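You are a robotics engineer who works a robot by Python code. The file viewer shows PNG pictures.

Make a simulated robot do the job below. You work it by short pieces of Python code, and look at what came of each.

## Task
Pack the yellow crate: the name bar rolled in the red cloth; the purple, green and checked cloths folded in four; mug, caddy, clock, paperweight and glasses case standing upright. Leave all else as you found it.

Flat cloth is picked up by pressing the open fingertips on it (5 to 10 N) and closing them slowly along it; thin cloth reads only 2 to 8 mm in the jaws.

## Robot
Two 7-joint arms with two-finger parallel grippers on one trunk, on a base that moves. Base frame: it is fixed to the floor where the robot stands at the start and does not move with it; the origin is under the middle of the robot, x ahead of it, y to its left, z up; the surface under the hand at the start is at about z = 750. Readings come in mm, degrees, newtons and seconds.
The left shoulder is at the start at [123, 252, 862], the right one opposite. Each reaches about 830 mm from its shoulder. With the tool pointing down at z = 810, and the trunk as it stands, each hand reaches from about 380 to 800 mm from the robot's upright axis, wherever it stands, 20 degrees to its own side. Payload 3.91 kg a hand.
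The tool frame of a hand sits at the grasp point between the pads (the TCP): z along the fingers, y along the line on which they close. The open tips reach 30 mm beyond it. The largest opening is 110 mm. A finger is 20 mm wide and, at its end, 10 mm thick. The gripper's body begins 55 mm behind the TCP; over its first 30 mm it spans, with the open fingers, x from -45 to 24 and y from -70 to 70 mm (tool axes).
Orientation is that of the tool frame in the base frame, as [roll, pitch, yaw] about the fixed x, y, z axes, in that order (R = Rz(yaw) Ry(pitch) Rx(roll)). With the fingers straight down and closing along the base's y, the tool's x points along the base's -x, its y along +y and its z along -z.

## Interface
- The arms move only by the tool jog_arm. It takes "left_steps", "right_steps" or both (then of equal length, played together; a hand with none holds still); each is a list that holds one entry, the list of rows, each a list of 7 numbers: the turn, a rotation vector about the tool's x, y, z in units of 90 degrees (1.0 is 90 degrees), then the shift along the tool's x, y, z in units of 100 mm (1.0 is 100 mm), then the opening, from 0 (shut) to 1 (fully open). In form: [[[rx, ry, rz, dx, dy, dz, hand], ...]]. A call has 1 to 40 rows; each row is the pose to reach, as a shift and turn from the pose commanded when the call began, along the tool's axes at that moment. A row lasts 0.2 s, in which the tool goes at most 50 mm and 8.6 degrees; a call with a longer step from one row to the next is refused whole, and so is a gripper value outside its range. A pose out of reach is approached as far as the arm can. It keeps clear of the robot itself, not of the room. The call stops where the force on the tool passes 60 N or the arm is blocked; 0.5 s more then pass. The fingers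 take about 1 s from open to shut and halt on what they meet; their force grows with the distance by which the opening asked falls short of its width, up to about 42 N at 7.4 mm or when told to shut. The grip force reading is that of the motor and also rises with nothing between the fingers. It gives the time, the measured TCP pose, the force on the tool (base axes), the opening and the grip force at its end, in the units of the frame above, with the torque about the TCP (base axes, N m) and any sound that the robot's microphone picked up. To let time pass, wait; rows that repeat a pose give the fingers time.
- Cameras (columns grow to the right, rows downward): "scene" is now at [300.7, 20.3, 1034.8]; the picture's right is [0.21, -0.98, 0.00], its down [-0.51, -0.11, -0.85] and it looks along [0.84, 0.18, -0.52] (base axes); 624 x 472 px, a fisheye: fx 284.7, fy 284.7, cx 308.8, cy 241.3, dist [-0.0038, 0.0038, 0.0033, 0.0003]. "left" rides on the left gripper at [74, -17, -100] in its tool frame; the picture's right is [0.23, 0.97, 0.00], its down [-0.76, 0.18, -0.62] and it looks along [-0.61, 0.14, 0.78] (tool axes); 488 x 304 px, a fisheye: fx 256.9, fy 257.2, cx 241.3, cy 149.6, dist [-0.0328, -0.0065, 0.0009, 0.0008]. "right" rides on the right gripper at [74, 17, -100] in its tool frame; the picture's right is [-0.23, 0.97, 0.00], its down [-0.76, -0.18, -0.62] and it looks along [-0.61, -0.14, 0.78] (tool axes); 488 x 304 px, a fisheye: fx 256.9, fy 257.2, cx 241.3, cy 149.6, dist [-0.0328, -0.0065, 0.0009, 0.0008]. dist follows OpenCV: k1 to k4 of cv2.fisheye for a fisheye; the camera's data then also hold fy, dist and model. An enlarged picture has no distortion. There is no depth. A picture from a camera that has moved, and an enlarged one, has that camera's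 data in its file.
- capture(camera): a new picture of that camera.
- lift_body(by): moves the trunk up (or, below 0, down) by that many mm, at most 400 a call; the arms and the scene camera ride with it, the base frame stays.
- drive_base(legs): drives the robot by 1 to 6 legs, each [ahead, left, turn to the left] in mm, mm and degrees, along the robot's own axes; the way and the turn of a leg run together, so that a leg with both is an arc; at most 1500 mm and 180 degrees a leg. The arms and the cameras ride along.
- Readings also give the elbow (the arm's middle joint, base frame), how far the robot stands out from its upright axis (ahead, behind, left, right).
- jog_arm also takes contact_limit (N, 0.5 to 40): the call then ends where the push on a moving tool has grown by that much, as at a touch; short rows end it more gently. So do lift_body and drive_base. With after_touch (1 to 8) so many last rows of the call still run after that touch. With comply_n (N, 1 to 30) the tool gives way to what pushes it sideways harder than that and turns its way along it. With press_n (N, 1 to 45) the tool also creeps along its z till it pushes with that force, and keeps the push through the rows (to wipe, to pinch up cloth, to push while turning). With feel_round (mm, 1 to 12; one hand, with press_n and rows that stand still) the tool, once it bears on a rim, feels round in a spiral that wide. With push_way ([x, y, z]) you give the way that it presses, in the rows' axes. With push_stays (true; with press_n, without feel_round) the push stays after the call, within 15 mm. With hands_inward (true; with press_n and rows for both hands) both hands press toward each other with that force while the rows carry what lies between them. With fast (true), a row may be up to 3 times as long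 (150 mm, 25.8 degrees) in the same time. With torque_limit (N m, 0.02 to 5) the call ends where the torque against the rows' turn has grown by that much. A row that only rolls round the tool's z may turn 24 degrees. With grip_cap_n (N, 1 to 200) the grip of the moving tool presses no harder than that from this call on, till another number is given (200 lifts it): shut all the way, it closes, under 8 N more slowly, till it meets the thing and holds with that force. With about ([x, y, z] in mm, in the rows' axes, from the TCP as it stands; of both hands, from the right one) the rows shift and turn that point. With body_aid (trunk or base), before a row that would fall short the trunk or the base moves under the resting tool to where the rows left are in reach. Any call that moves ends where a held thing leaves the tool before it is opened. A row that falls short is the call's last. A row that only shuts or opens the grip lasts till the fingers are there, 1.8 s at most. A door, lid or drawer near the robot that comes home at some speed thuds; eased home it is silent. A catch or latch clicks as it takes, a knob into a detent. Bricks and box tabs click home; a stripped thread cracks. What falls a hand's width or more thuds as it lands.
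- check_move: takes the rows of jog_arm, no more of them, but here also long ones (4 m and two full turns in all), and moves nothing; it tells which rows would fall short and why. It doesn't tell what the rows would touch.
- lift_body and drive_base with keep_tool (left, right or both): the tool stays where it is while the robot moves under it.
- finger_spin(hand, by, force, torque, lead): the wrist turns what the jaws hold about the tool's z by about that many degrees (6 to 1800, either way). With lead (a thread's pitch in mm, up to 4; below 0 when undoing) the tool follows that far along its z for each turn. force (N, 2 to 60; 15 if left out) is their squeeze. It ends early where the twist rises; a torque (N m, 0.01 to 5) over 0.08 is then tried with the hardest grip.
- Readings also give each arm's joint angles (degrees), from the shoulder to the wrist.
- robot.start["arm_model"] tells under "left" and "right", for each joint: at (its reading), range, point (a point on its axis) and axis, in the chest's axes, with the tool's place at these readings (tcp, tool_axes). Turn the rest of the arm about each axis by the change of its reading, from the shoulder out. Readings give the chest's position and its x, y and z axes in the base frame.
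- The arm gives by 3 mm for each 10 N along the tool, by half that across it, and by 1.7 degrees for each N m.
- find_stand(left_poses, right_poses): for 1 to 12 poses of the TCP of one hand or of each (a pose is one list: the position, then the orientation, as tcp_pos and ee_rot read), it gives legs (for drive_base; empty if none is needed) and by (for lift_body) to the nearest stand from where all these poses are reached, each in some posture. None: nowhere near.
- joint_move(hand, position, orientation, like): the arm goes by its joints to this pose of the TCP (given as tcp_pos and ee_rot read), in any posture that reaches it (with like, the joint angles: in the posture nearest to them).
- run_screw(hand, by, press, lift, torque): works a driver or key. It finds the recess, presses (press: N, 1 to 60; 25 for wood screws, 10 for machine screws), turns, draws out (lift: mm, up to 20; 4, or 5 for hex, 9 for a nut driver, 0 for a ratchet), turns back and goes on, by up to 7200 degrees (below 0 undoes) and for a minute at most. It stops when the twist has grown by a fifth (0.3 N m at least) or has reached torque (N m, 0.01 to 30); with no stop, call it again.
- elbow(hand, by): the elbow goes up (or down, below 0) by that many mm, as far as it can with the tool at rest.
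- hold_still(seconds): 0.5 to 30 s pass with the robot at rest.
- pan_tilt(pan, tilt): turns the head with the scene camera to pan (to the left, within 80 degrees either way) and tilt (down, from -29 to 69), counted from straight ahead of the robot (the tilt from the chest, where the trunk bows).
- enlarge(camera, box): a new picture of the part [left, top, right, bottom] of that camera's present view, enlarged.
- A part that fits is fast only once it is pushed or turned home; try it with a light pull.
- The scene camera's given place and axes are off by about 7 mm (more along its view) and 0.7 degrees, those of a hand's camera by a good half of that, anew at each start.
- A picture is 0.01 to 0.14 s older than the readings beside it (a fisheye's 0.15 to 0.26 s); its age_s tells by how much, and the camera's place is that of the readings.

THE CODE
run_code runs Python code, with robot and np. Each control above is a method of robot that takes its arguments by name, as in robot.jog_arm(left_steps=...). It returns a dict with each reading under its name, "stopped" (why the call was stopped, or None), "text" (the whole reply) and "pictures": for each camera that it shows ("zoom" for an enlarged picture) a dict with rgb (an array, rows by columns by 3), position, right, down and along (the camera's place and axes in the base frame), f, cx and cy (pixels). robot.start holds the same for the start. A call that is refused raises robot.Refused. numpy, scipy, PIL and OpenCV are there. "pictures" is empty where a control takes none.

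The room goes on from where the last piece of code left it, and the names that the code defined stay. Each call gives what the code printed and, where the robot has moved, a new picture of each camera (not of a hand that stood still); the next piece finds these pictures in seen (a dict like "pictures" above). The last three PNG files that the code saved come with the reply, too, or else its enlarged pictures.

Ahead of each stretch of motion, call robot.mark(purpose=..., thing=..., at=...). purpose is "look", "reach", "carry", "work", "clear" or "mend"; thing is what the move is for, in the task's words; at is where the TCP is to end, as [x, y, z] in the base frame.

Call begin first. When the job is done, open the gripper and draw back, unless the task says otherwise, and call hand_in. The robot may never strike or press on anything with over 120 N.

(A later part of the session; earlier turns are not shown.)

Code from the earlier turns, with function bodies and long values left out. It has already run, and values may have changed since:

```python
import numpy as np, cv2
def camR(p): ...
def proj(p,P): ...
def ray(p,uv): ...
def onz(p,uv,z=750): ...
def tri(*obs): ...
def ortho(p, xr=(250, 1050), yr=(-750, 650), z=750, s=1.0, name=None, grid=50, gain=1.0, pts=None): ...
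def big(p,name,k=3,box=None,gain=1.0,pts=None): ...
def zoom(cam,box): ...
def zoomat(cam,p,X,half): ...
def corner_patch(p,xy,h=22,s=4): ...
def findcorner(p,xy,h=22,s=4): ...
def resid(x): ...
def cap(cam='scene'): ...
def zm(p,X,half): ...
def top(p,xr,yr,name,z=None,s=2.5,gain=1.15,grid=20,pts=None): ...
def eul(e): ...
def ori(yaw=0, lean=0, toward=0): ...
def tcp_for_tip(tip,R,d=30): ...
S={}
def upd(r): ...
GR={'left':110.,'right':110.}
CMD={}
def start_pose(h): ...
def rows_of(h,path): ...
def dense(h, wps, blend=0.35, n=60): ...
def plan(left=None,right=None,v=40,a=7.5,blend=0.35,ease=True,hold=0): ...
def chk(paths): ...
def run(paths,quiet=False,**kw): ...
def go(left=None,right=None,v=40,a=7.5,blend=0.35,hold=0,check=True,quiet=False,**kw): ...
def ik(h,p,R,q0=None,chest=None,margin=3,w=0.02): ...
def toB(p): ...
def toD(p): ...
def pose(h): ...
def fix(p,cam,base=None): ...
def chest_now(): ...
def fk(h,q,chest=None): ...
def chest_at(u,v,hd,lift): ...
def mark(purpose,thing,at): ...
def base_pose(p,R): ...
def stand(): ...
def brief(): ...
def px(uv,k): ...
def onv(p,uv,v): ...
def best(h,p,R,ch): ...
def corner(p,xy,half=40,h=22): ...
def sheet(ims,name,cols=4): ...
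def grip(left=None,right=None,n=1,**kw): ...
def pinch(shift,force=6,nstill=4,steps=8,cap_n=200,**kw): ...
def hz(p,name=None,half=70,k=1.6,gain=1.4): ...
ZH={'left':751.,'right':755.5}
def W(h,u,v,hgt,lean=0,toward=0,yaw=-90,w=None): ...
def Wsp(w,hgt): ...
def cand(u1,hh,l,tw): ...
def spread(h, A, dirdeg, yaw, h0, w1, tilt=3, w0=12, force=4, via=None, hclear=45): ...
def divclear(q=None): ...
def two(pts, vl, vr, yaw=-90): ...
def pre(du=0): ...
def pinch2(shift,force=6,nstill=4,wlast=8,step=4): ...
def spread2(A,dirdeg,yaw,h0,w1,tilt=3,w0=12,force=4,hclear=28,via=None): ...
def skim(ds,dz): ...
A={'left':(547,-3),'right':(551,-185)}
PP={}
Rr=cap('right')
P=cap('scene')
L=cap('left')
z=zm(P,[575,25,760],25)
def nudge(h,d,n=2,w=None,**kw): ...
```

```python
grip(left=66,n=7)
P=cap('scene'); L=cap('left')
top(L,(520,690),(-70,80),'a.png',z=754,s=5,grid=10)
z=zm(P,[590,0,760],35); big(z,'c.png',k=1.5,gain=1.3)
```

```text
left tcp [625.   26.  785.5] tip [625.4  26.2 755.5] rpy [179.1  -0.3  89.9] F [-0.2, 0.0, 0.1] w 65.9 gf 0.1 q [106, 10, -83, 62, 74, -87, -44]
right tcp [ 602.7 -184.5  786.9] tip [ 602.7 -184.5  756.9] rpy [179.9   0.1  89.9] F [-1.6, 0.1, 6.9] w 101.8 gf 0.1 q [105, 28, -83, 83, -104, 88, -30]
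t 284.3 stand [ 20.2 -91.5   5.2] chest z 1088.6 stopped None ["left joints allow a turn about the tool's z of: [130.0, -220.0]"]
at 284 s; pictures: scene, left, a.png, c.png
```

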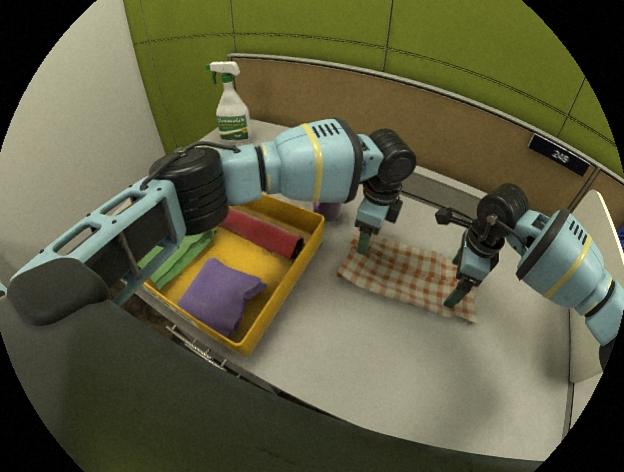

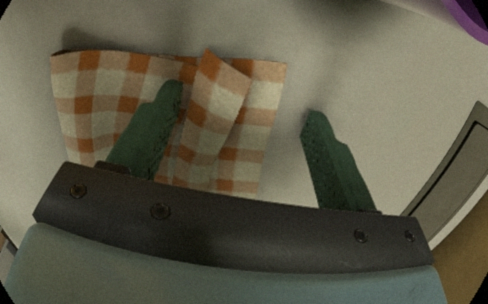

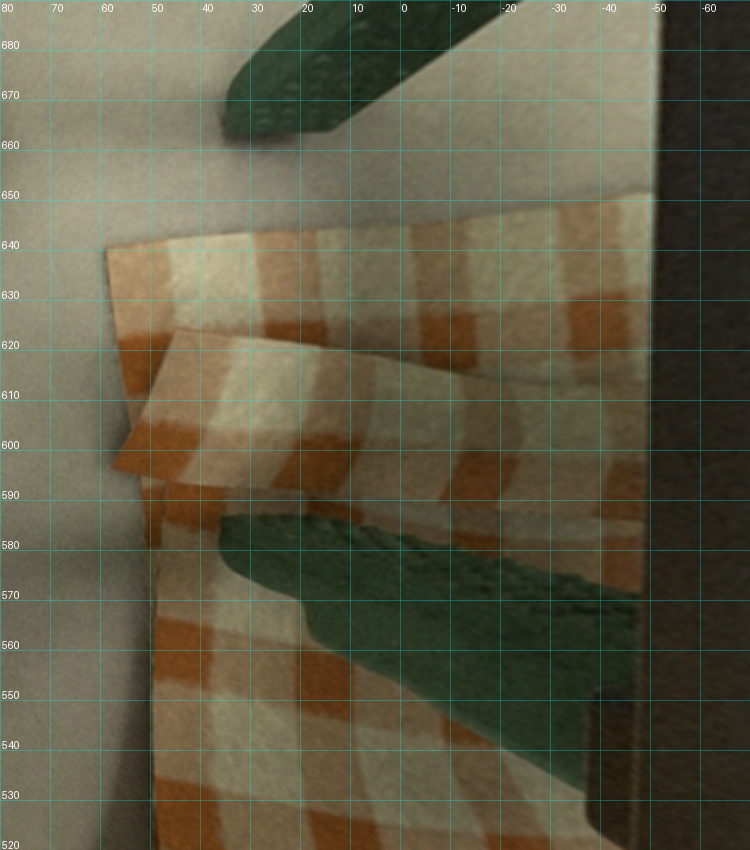

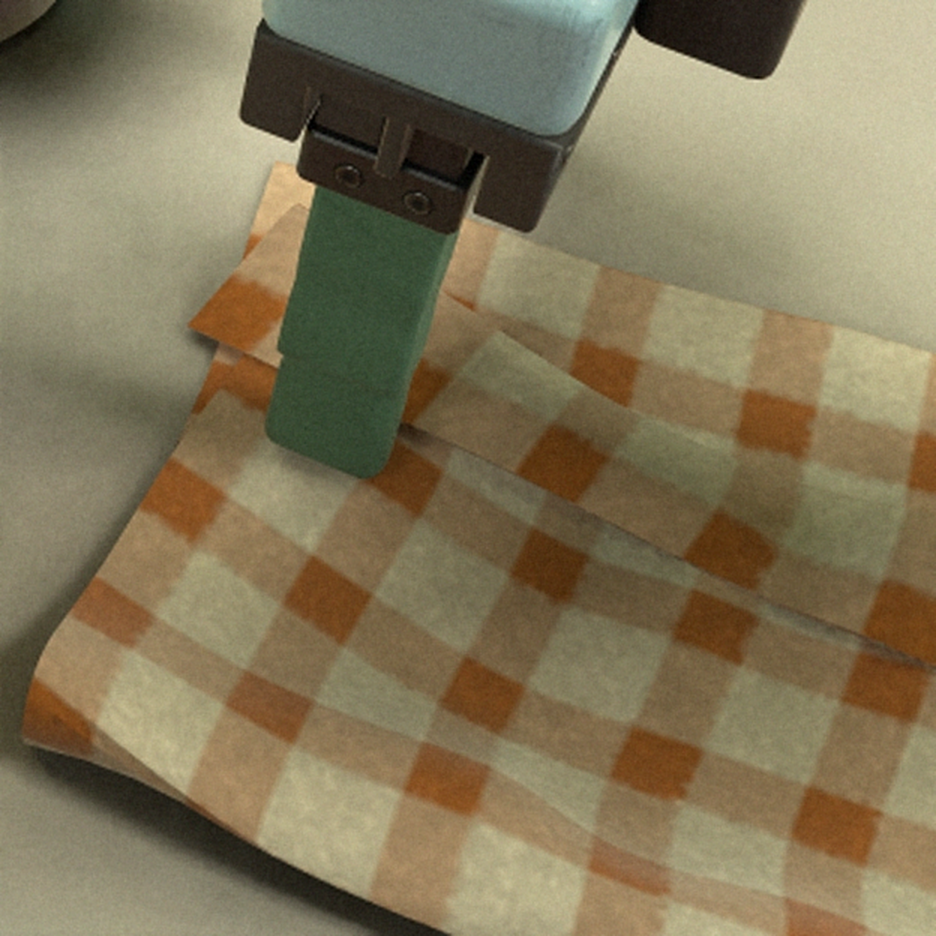

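```python
mark('mend','checked cloth',W('left',600,38,3)[0])
go(left=[W('left',621,27,9,w=66),W('left',615,30,26,w=60),W('left',572,38,26,1.2,180,w=10),W('left',568,38,14,1.2,180,w=8)],v=16)
P=cap('scene'); L=cap('left')
top(L,(520,690),(-70,80),'a.png',z=754,s=5,grid=10)
z=zm(P,[585,10,760],32); big(z,'c.png',k=1.5,gain=1.3)
```

```text
left tcp [568.1  38.1 791.7] tip [569.   38.1 761.7] rpy [178.3   0.   89.9] F [0.0, -0.2, 0.5] w 9.4 gf 0.1 q [105, 20, -83, 83, 74, -88, -32]
right tcp [ 602.7 -184.5  786.9] tip [ 602.7 -184.5  756.9] rpy [179.9   0.1  89.9] F [-1.5, 0.2, 6.9] w 101.8 gf 0.0 q [105, 28, -83, 83, -104, 88, -30]
t 285.9 stand [ 20.2 -91.5   5.2] chest z 1088.9 stopped None ["left joints allow a turn about the tool's z of: [140.0, -220.0]"]
at 286 s; pictures: scene, left, a.png, c.png
```

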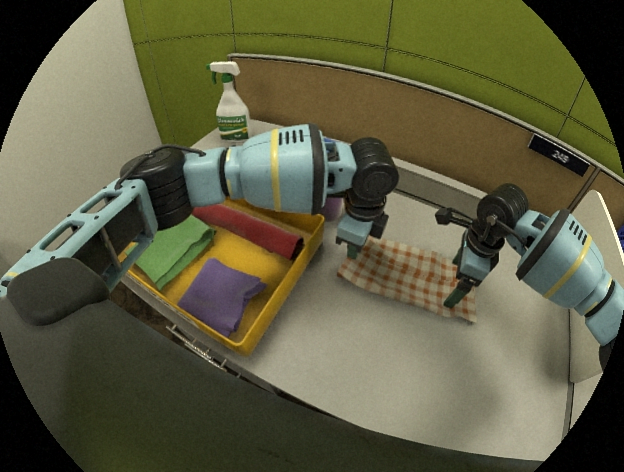

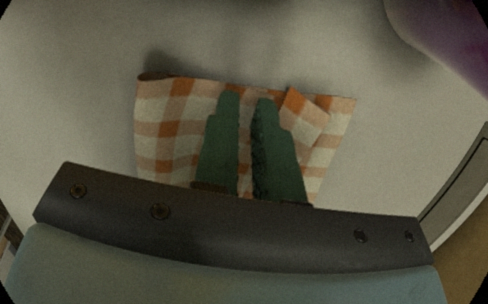

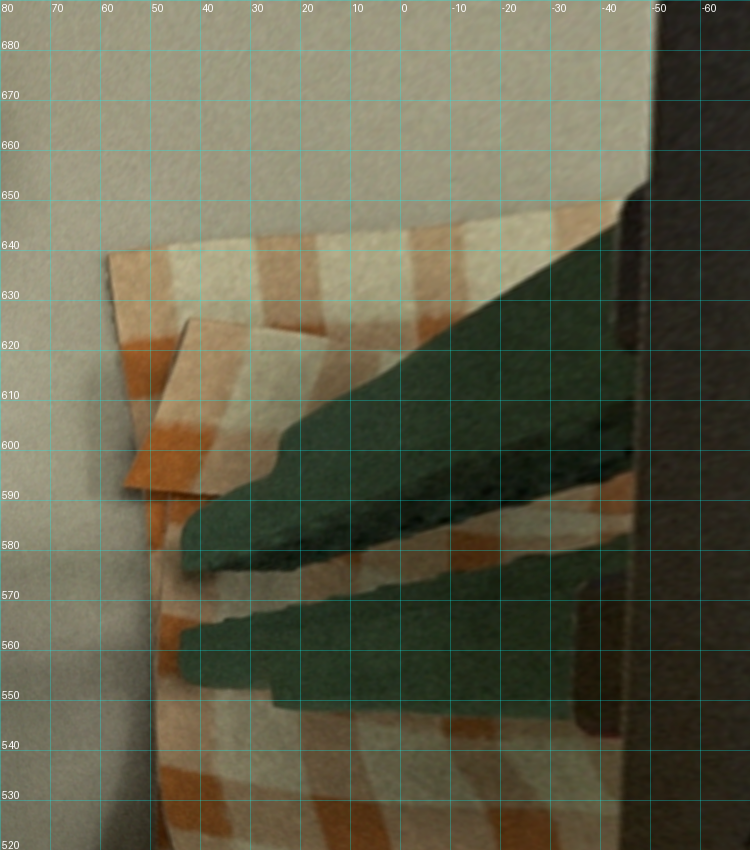

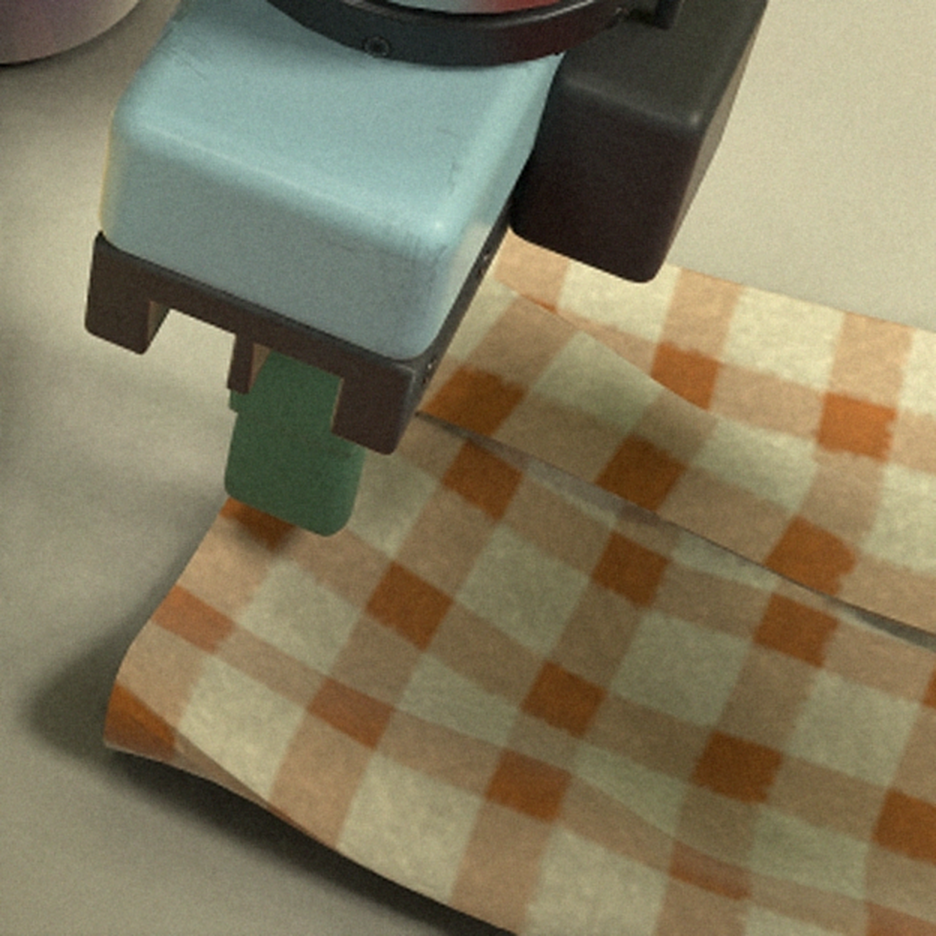

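```python
def prow(h,A,v,w,t,hh): return W(h,A+w/2,v,hh,t,180,w=w)
go(left=[prow('left',564.3,38,9,1.5,7)],v=6,quiet=True)
p,R=start_pose('left'); hh=(p+R.apply([0,0,30]))[2]-ZH['left']
rows=[(p,R,9)]*3+[prow('left',564.3,38,w,1.5-0.6*(w-9)/35,hh) for w in np.linspace(9,44,7)[1:]]
run({'left':rows+[rows[-1]]},press_n=6); print(S['left_torque'])
P=cap('scene'); L=cap('left')
hz(L,'a.png',half=80,k=2)
z=zm(P,[590,0,760],35); big(z,'c.png',k=1.5,gain=1.3)
```

```text
left tcp [586.6  37.7 784.2] tip [587.3  37.7 754.2] rpy [178.6   0.1  89.8] F [-0.4, -0.5, 3.1] w 41.7 gf 0.3 q [105, 17, -83, 77, 73, -88, -36]
right tcp [ 602.7 -184.5  786.9] tip [ 602.7 -184.5  756.9] rpy [179.9   0.1  89.9] F [-1.3, 0.3, 7.0] w 101.8 gf 0.0 q [105, 28, -83, 83, -104, 88, -30]
t 289.1 stand [ 20.2 -91.5   5.2] chest z 1088.9 stopped None ["left joints allow a turn about the tool's z of: [130.0, -230.0]"]
[-0.01, 0.08, 0.02]
at 289 s; pictures: scene, left, a.png, c.png
```

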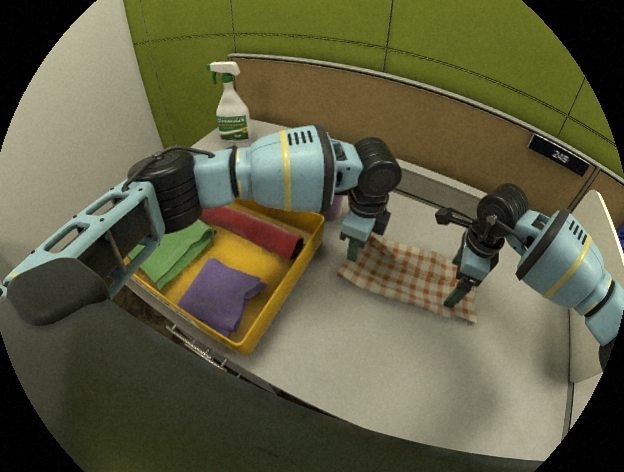

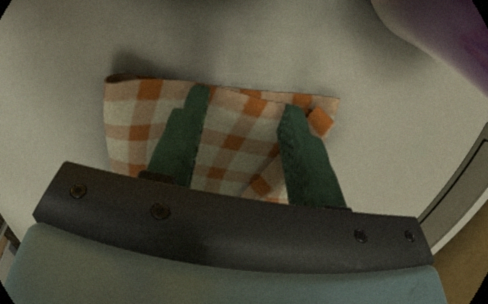

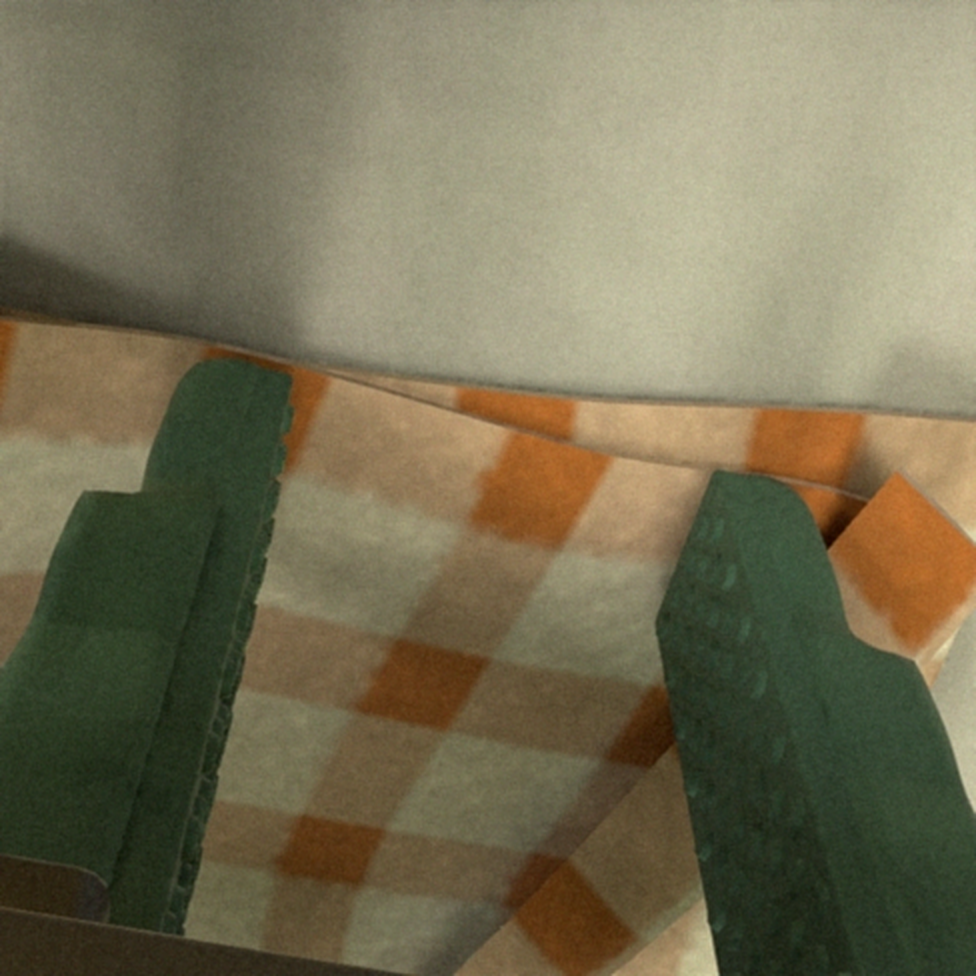

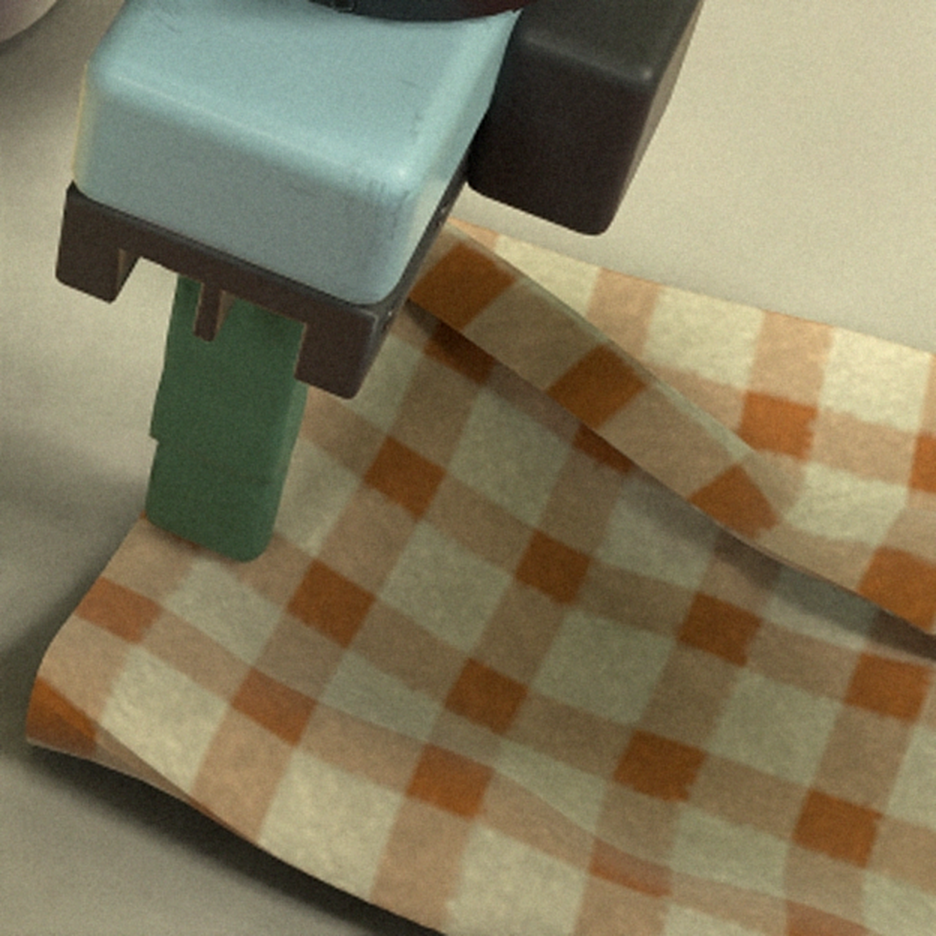

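```python
CMD['left']=None
p,R=pose('left'); hh=(p+R.apply([0,0,30]))[2]-ZH['left']
rows=[prow('left',564.8,38,w,1.3-0.3*(w-44)/36,hh) for w in np.linspace(44,80,7)[1:]]
run({'left':rows+[rows[-1]]},press_n=5); print(S['left_torque'])
P=cap('scene'); L=cap('left')
big(L,'a.png',k=2.5)
z=zm(P,[590,-60,760],65); big(z,'c.png',k=2,gain=1.3)
```

```text
left tcp [604.6  38.3 784.2] tip [605.   38.3 754.2] rpy [179.1   0.   90.1] F [-0.9, -0.3, 4.3] w 80.0 gf 0.5 q [106, 15, -83, 71, 74, -87, -40]
right tcp [ 602.7 -184.5  786.9] tip [ 602.7 -184.5  756.9] rpy [179.9   0.1  89.9] F [-1.3, 0.3, 6.7] w 101.8 gf 0.0 q [105, 28, -83, 83, -104, 88, -30]
t 290.9 stand [ 20.2 -91.5   5.2] chest z 1088.9 stopped None ["left joints allow a turn about the tool's z of: [130.0, -250.0]"]
[0.02, 0.19, 0.01]
at 291 s; pictures: scene, left, a.png, c.png
```

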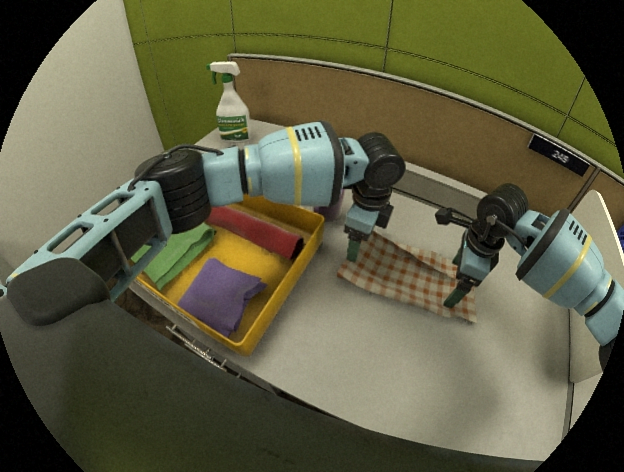

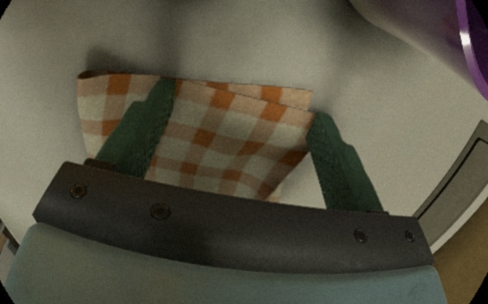

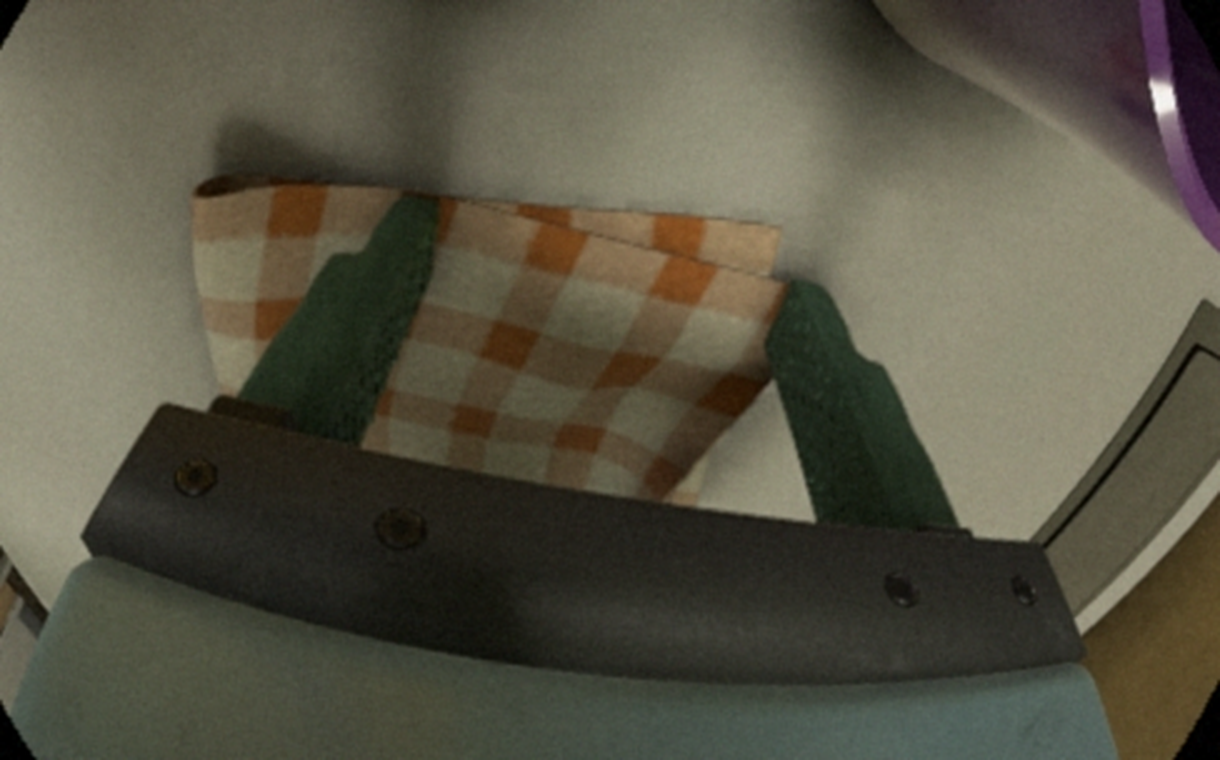

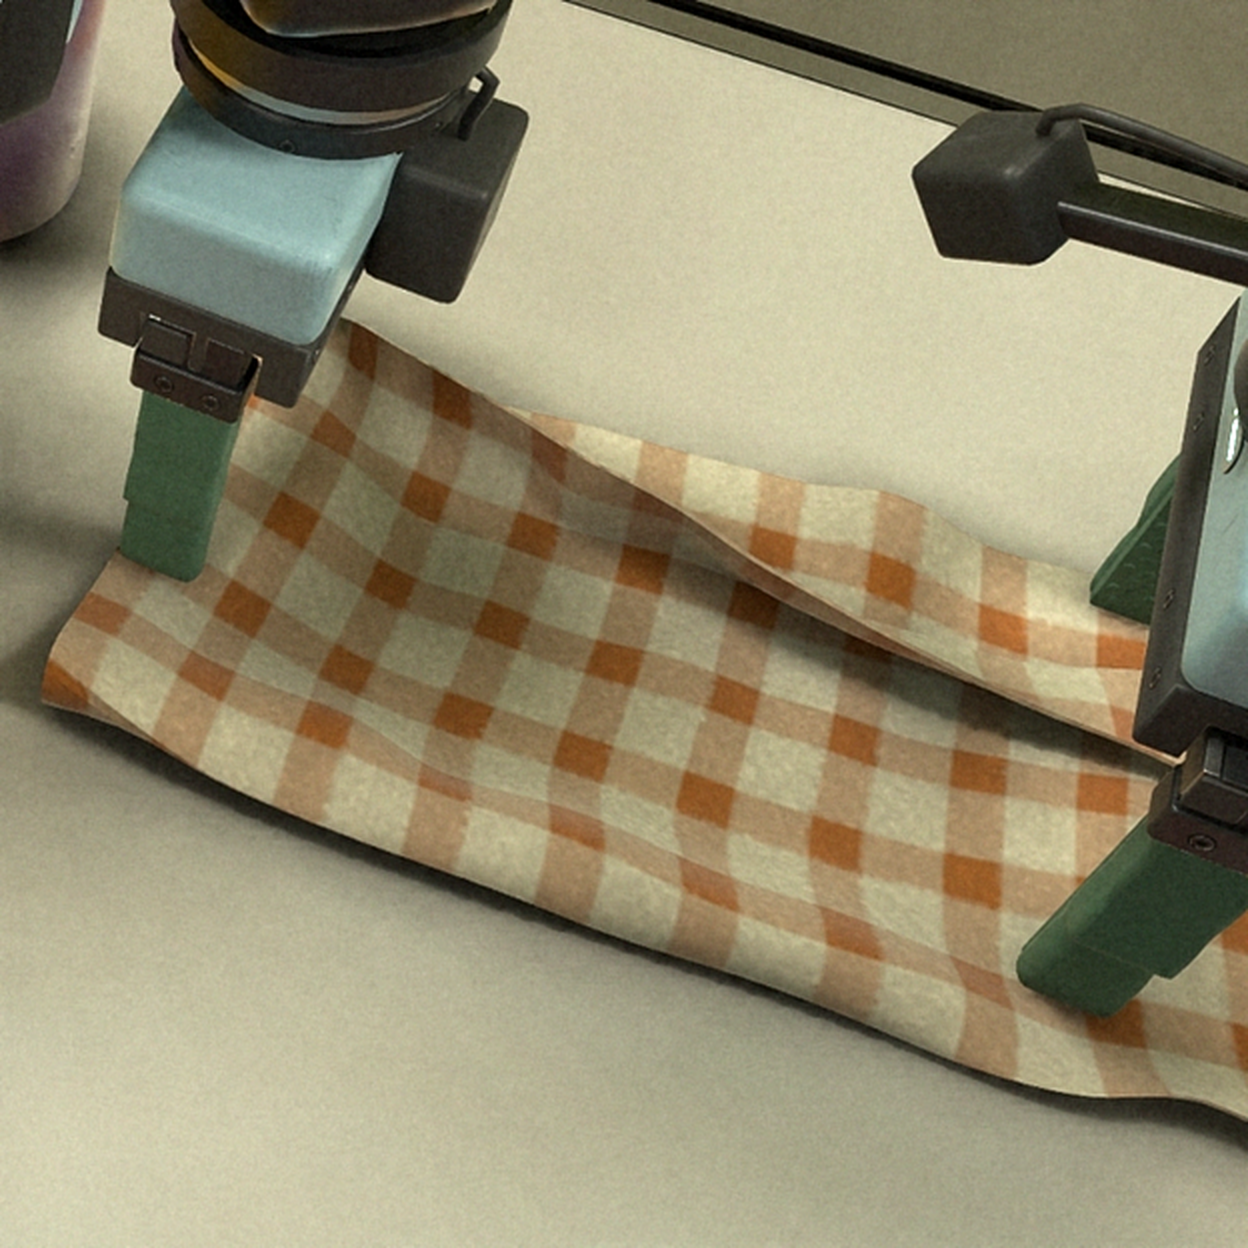

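```python
Rr=cap('right')
top(Rr,(520,690),(-260,-90),'a.png',z=759,s=5,grid=10)
top(P,(480,690),(-280,80),'b.png',z=756,s=3,grid=20)
```

```text
at 291 s; pictures: a.png, b.png
```

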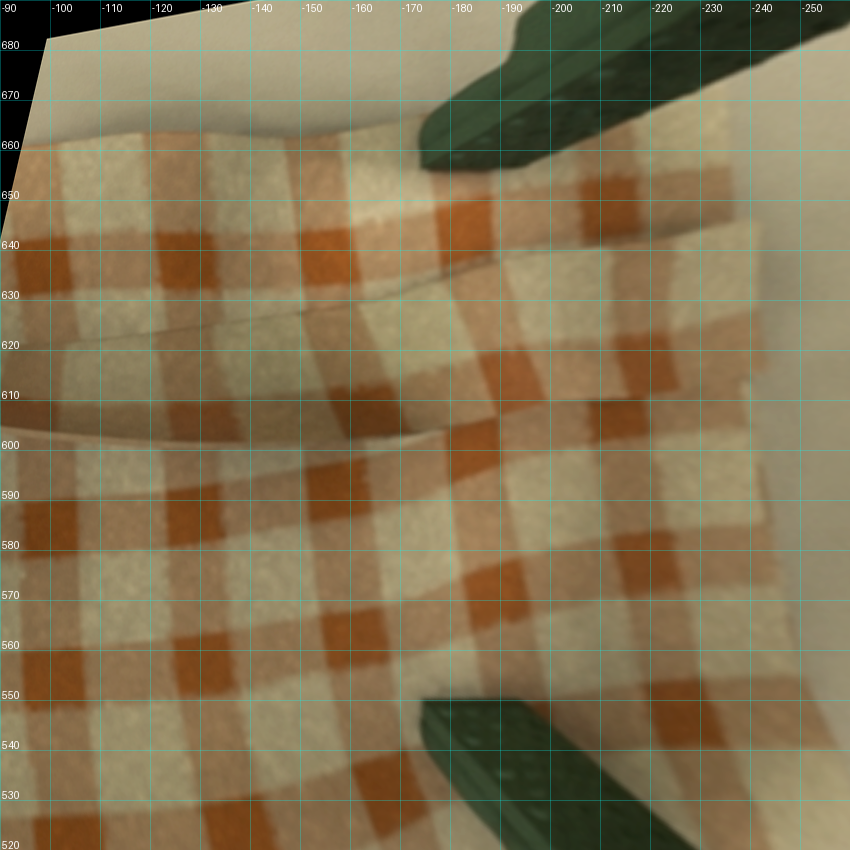

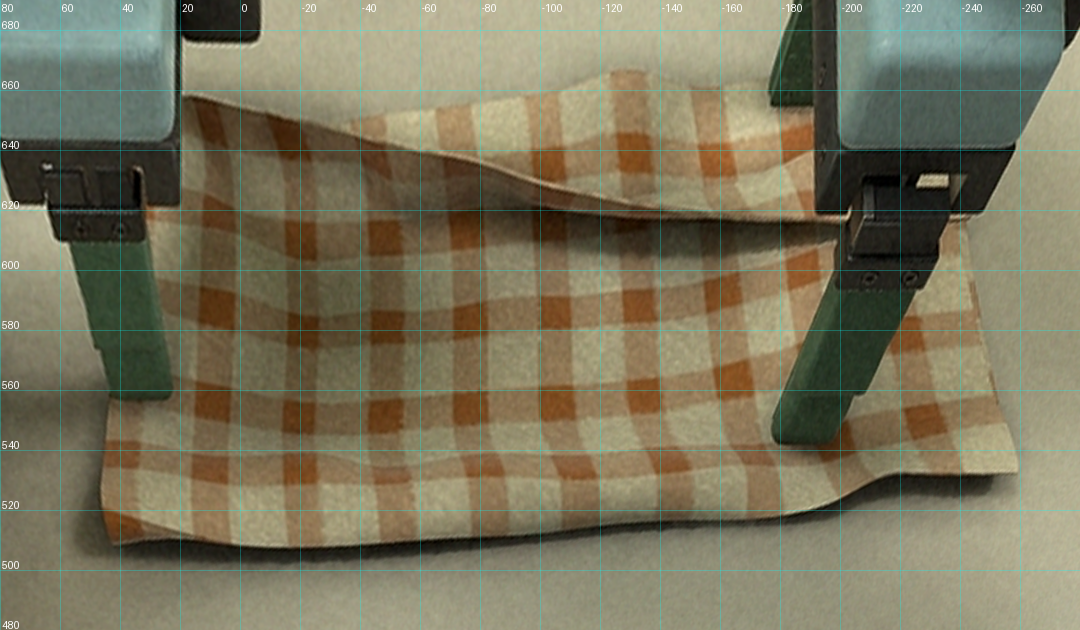

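```python
mark('mend','checked cloth',W('right',622,-187,3)[0])
CMD['right']=None
go(right=[W('right',603,-185,26,w=100),W('right',586,-187,30,1.5,180,w=14),prow('right',577,-187,9,1.5,20),prow('right',577,-187,9,1.5,5)],v=18,quiet=True)
p,R=start_pose('right'); hh=(p+R.apply([0,0,30]))[2]-ZH['right']
rows=[(p,R,9)]*4+[prow('right',577,-187,w,1.7-0.5*(w-9)/80,hh) for w in np.linspace(9,90,14)[1:]]
run({'right':rows+[rows[-1]]},press_n=6); print(S['right_torque'])
P=cap('scene'); Rr=cap('right')
big(Rr,'a.png',k=2.5)
z=zm(P,[590,-100,760],85); big(z,'c.png',k=2,gain=1.3)
```

```text
left tcp [604.8  38.3 784.3] tip [605.3  38.3 754.3] rpy [179.    0.   90.1] F [-0.6, -0.1, 3.9] w 80.0 gf 0.1 q [106, 15, -83, 71, 74, -87, -40]
right tcp [ 621.2 -187.8  787.7] tip [ 621.6 -187.7  757.7] rpy [179.1  -0.2  90.1] F [-1.3, 0.2, 6.0] w 87.8 gf 1.1 q [106, 27, -83, 79, -104, 87, -33]
t 296.8 stand [ 20.2 -91.5   5.2] chest z 1088.9 stopped None ["right joints allow a turn about the tool's z of: [210.0, -140.0]"]
[0.07, 0.31, -0.01]
at 297 s; pictures: scene, right, a.png, c.png
```

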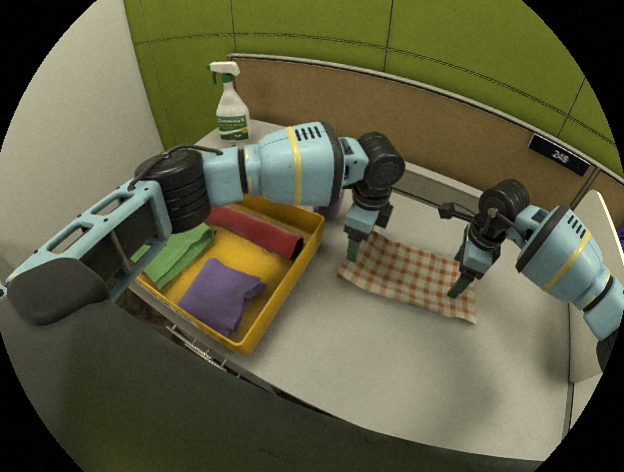

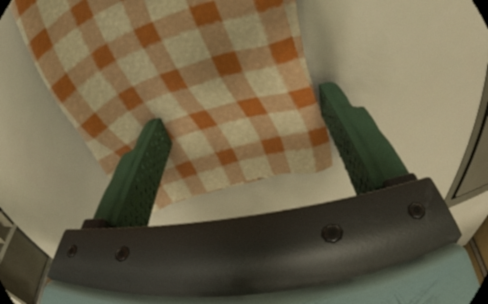

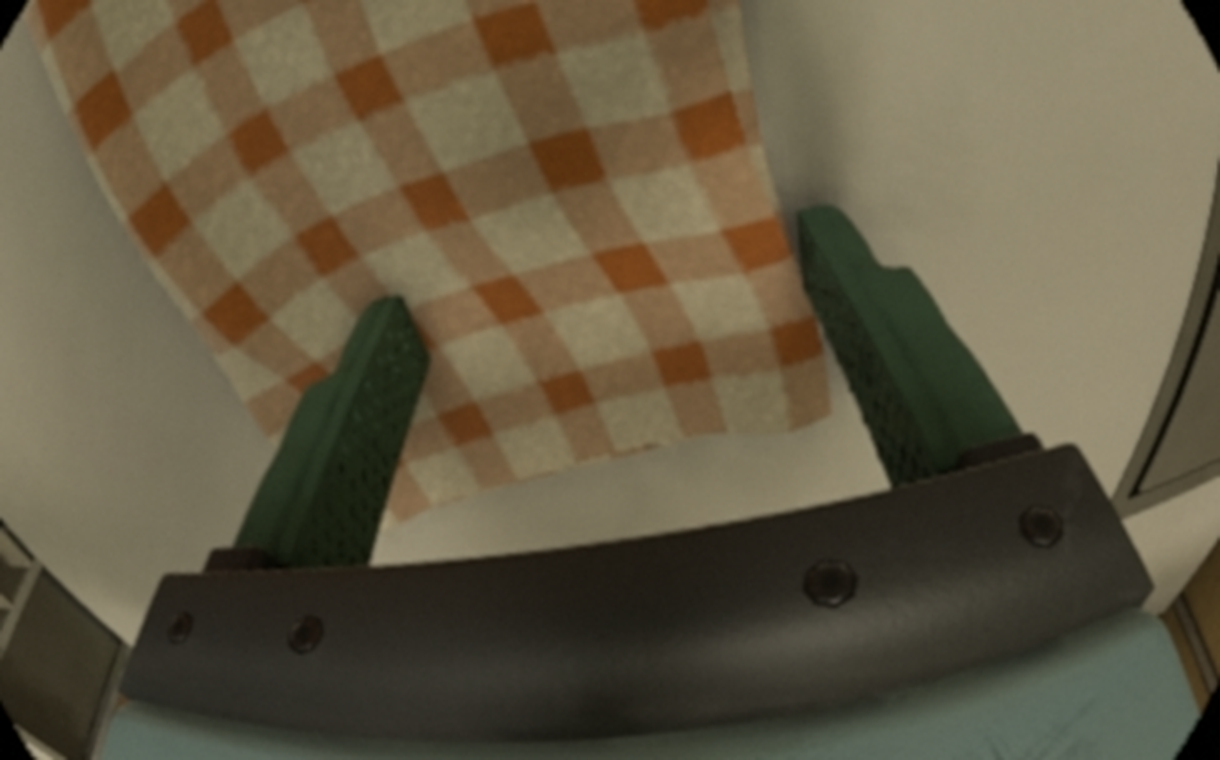

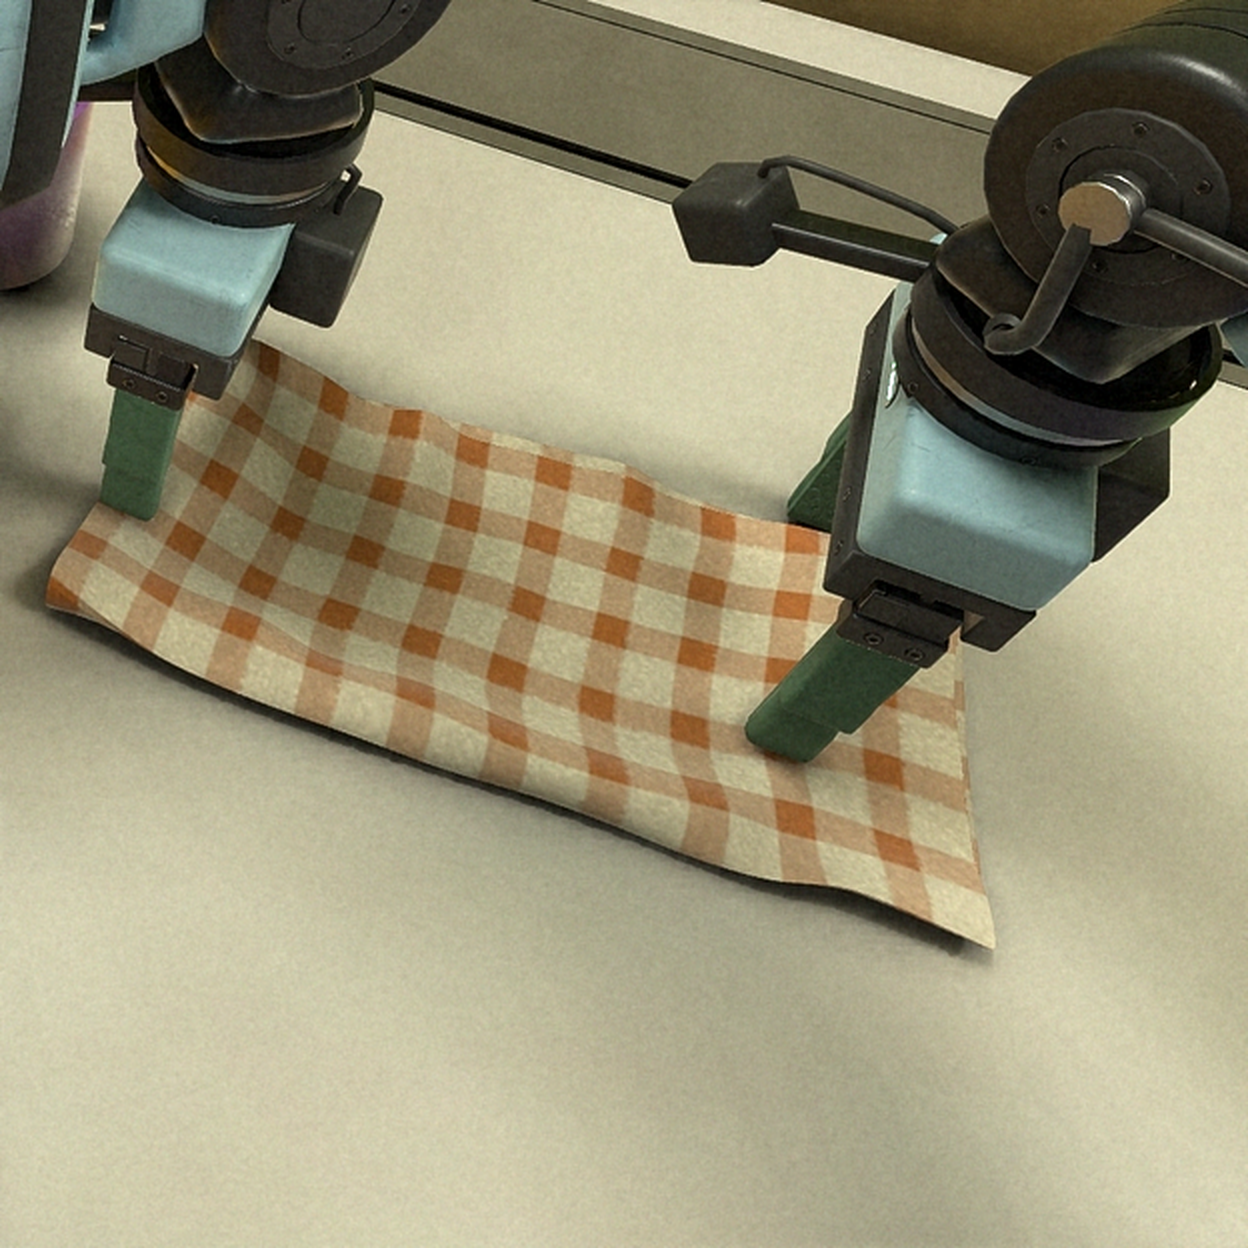

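```python
mark('reach','checked cloth',W('left',574,20,5,yaw=0)[0])
CMD.clear()
go(left=[W('left',603,38,32,w=76),W('left',585,28,62,yaw=-45,w=50),W('left',574,20,45,yaw=0,w=36)],
   right=[W('right',620,-189,32,w=84),W('right',560,-225,120,w=60),W('right',480,-250,190,w=40)],v=40)
P=cap('scene'); L=cap('left')
top(L,(470,690),(-110,110),'a.png',z=754,s=4,grid=10)
top(P,(470,700),(-280,80),'b.png',z=756,s=3,grid=20)
print(divclear())
```

```text
left tcp [574.4  19.7 822.7] tip [574.4  20.  792.7] rpy [ 179.6    0.  -179.9] F [0.1, -0.4, 0.7] w 37.1 gf 0.1 q [103, 15, -75, 80, 71, -97, 56]
right tcp [ 479.1 -249.8  971.6] tip [ 479.4 -250.   941.6] rpy [179.3   0.4  90.1] F [-0.2, -0.2, -0.2] w 41.7 gf 0.0 q [123, 47, -77, 119, -83, 102, -13]
t 300.1 stand [ 20.2 -91.5   5.2] chest z 1089.8 stopped None ["left joints allow a turn about the tool's z of: [230.0, -120.0]", "right joints allow a turn about the tool's z of: [180.0, -160.0]"]
(array([ 383., -535., 1094.]), array([ 476., -249., 1161.]), [173, 175, 183, 195, 212, 231, 252, 276, 300, 326, 353])
at 300 s; pictures: scene, right, left, a.png, b.png
```

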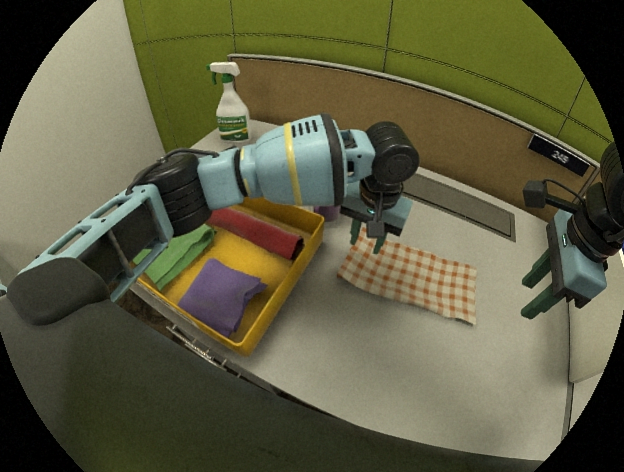

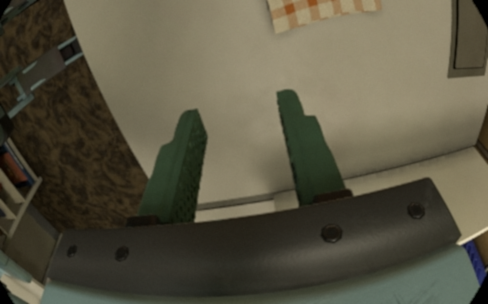

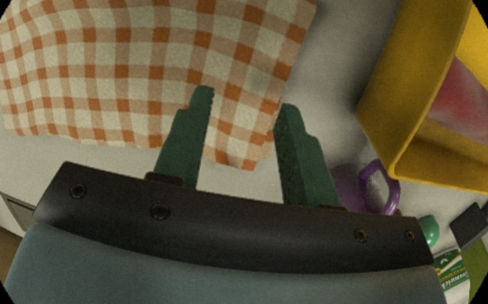

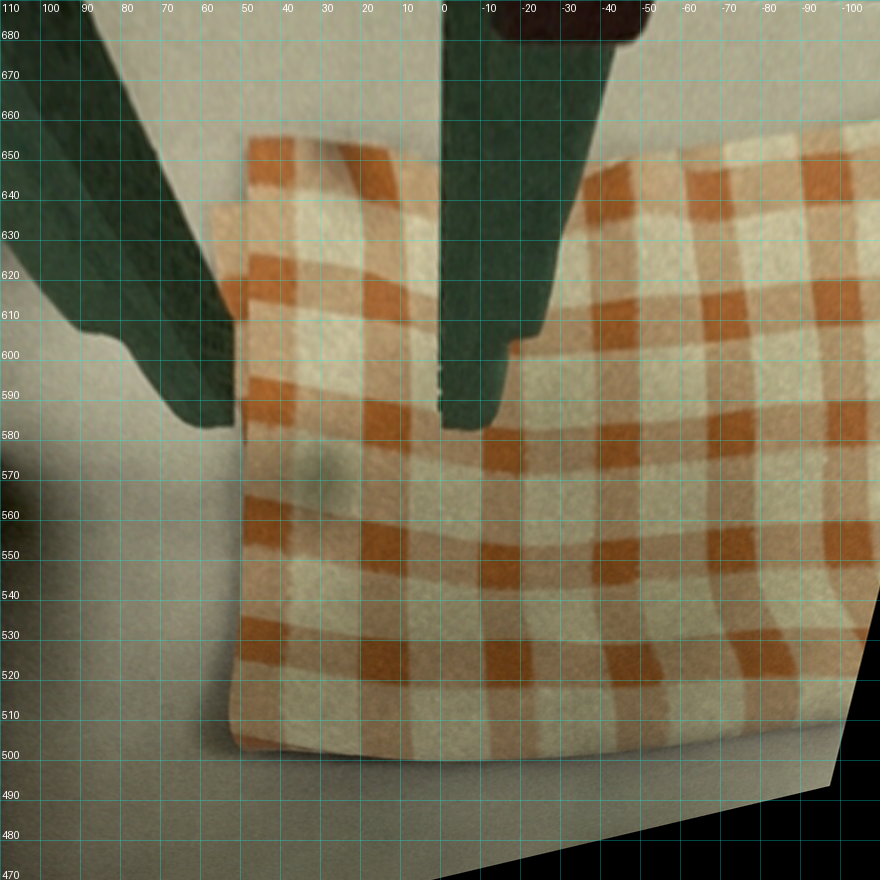

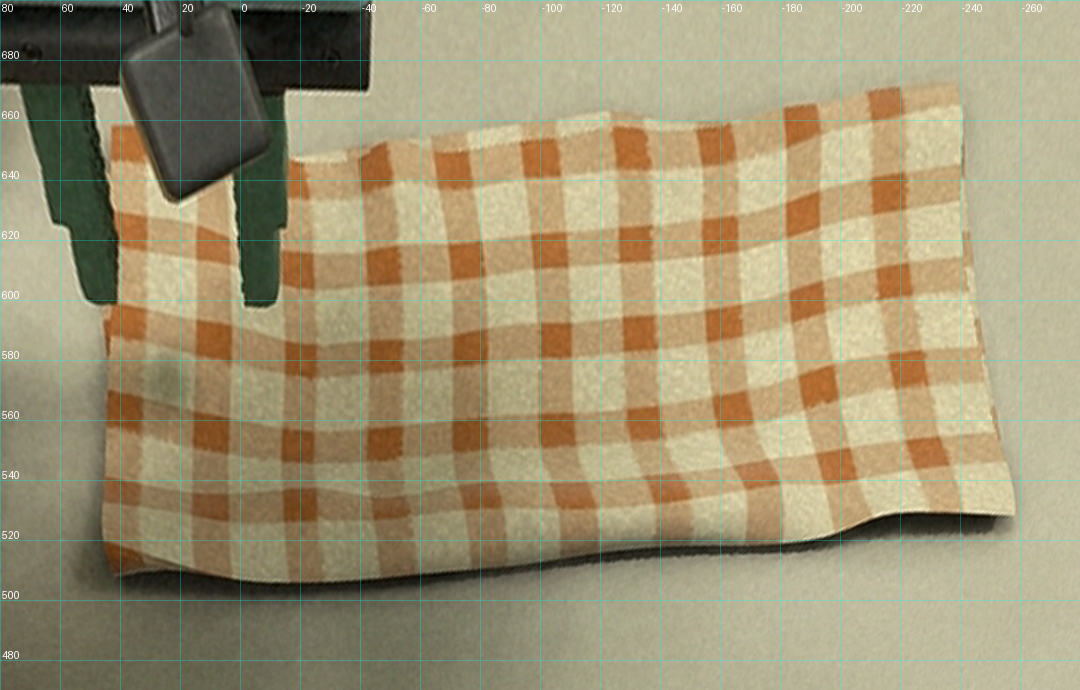

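```python
go(left=[W('left',574,20,20,yaw=0,w=36),W('left',574,20,7,yaw=0,w=36)],v=16,quiet=True)
mark('work','checked cloth',W('left',574,9,2,yaw=0)[0])
pinch2({'left':[0,-11,0]},force=7)
P=cap('scene'); L=cap('left')
hz(L,'a.png',half=100,k=2)
z=zm(P,[575,10,765],40); big(z,'c.png',k=1.5,gain=1.3)
```

```text
left tcp [575.    8.6 783. ] tip [575.2   9.  753. ] rpy [179.3   0.3 180. ] F [0.5, 1.3, 7.9] w 2.3 gf 31.9 q [100, 13, -76, 76, 67, -94, 55]
right tcp [ 478.8 -249.5  971.5] tip [ 479.2 -249.7  941.5] rpy [179.3   0.4  90.1] F [-0.3, -0.3, -0.1] w 41.7 gf 0.0 q [123, 47, -77, 119, -83, 102, -13]
t 304.7 stand [ 20.2 -91.5   5.2] chest z 1089.9 stopped None ["left joints allow a turn about the tool's z of: [230.0, -130.0]"]
at 305 s; pictures: scene, left, a.png, c.png
```

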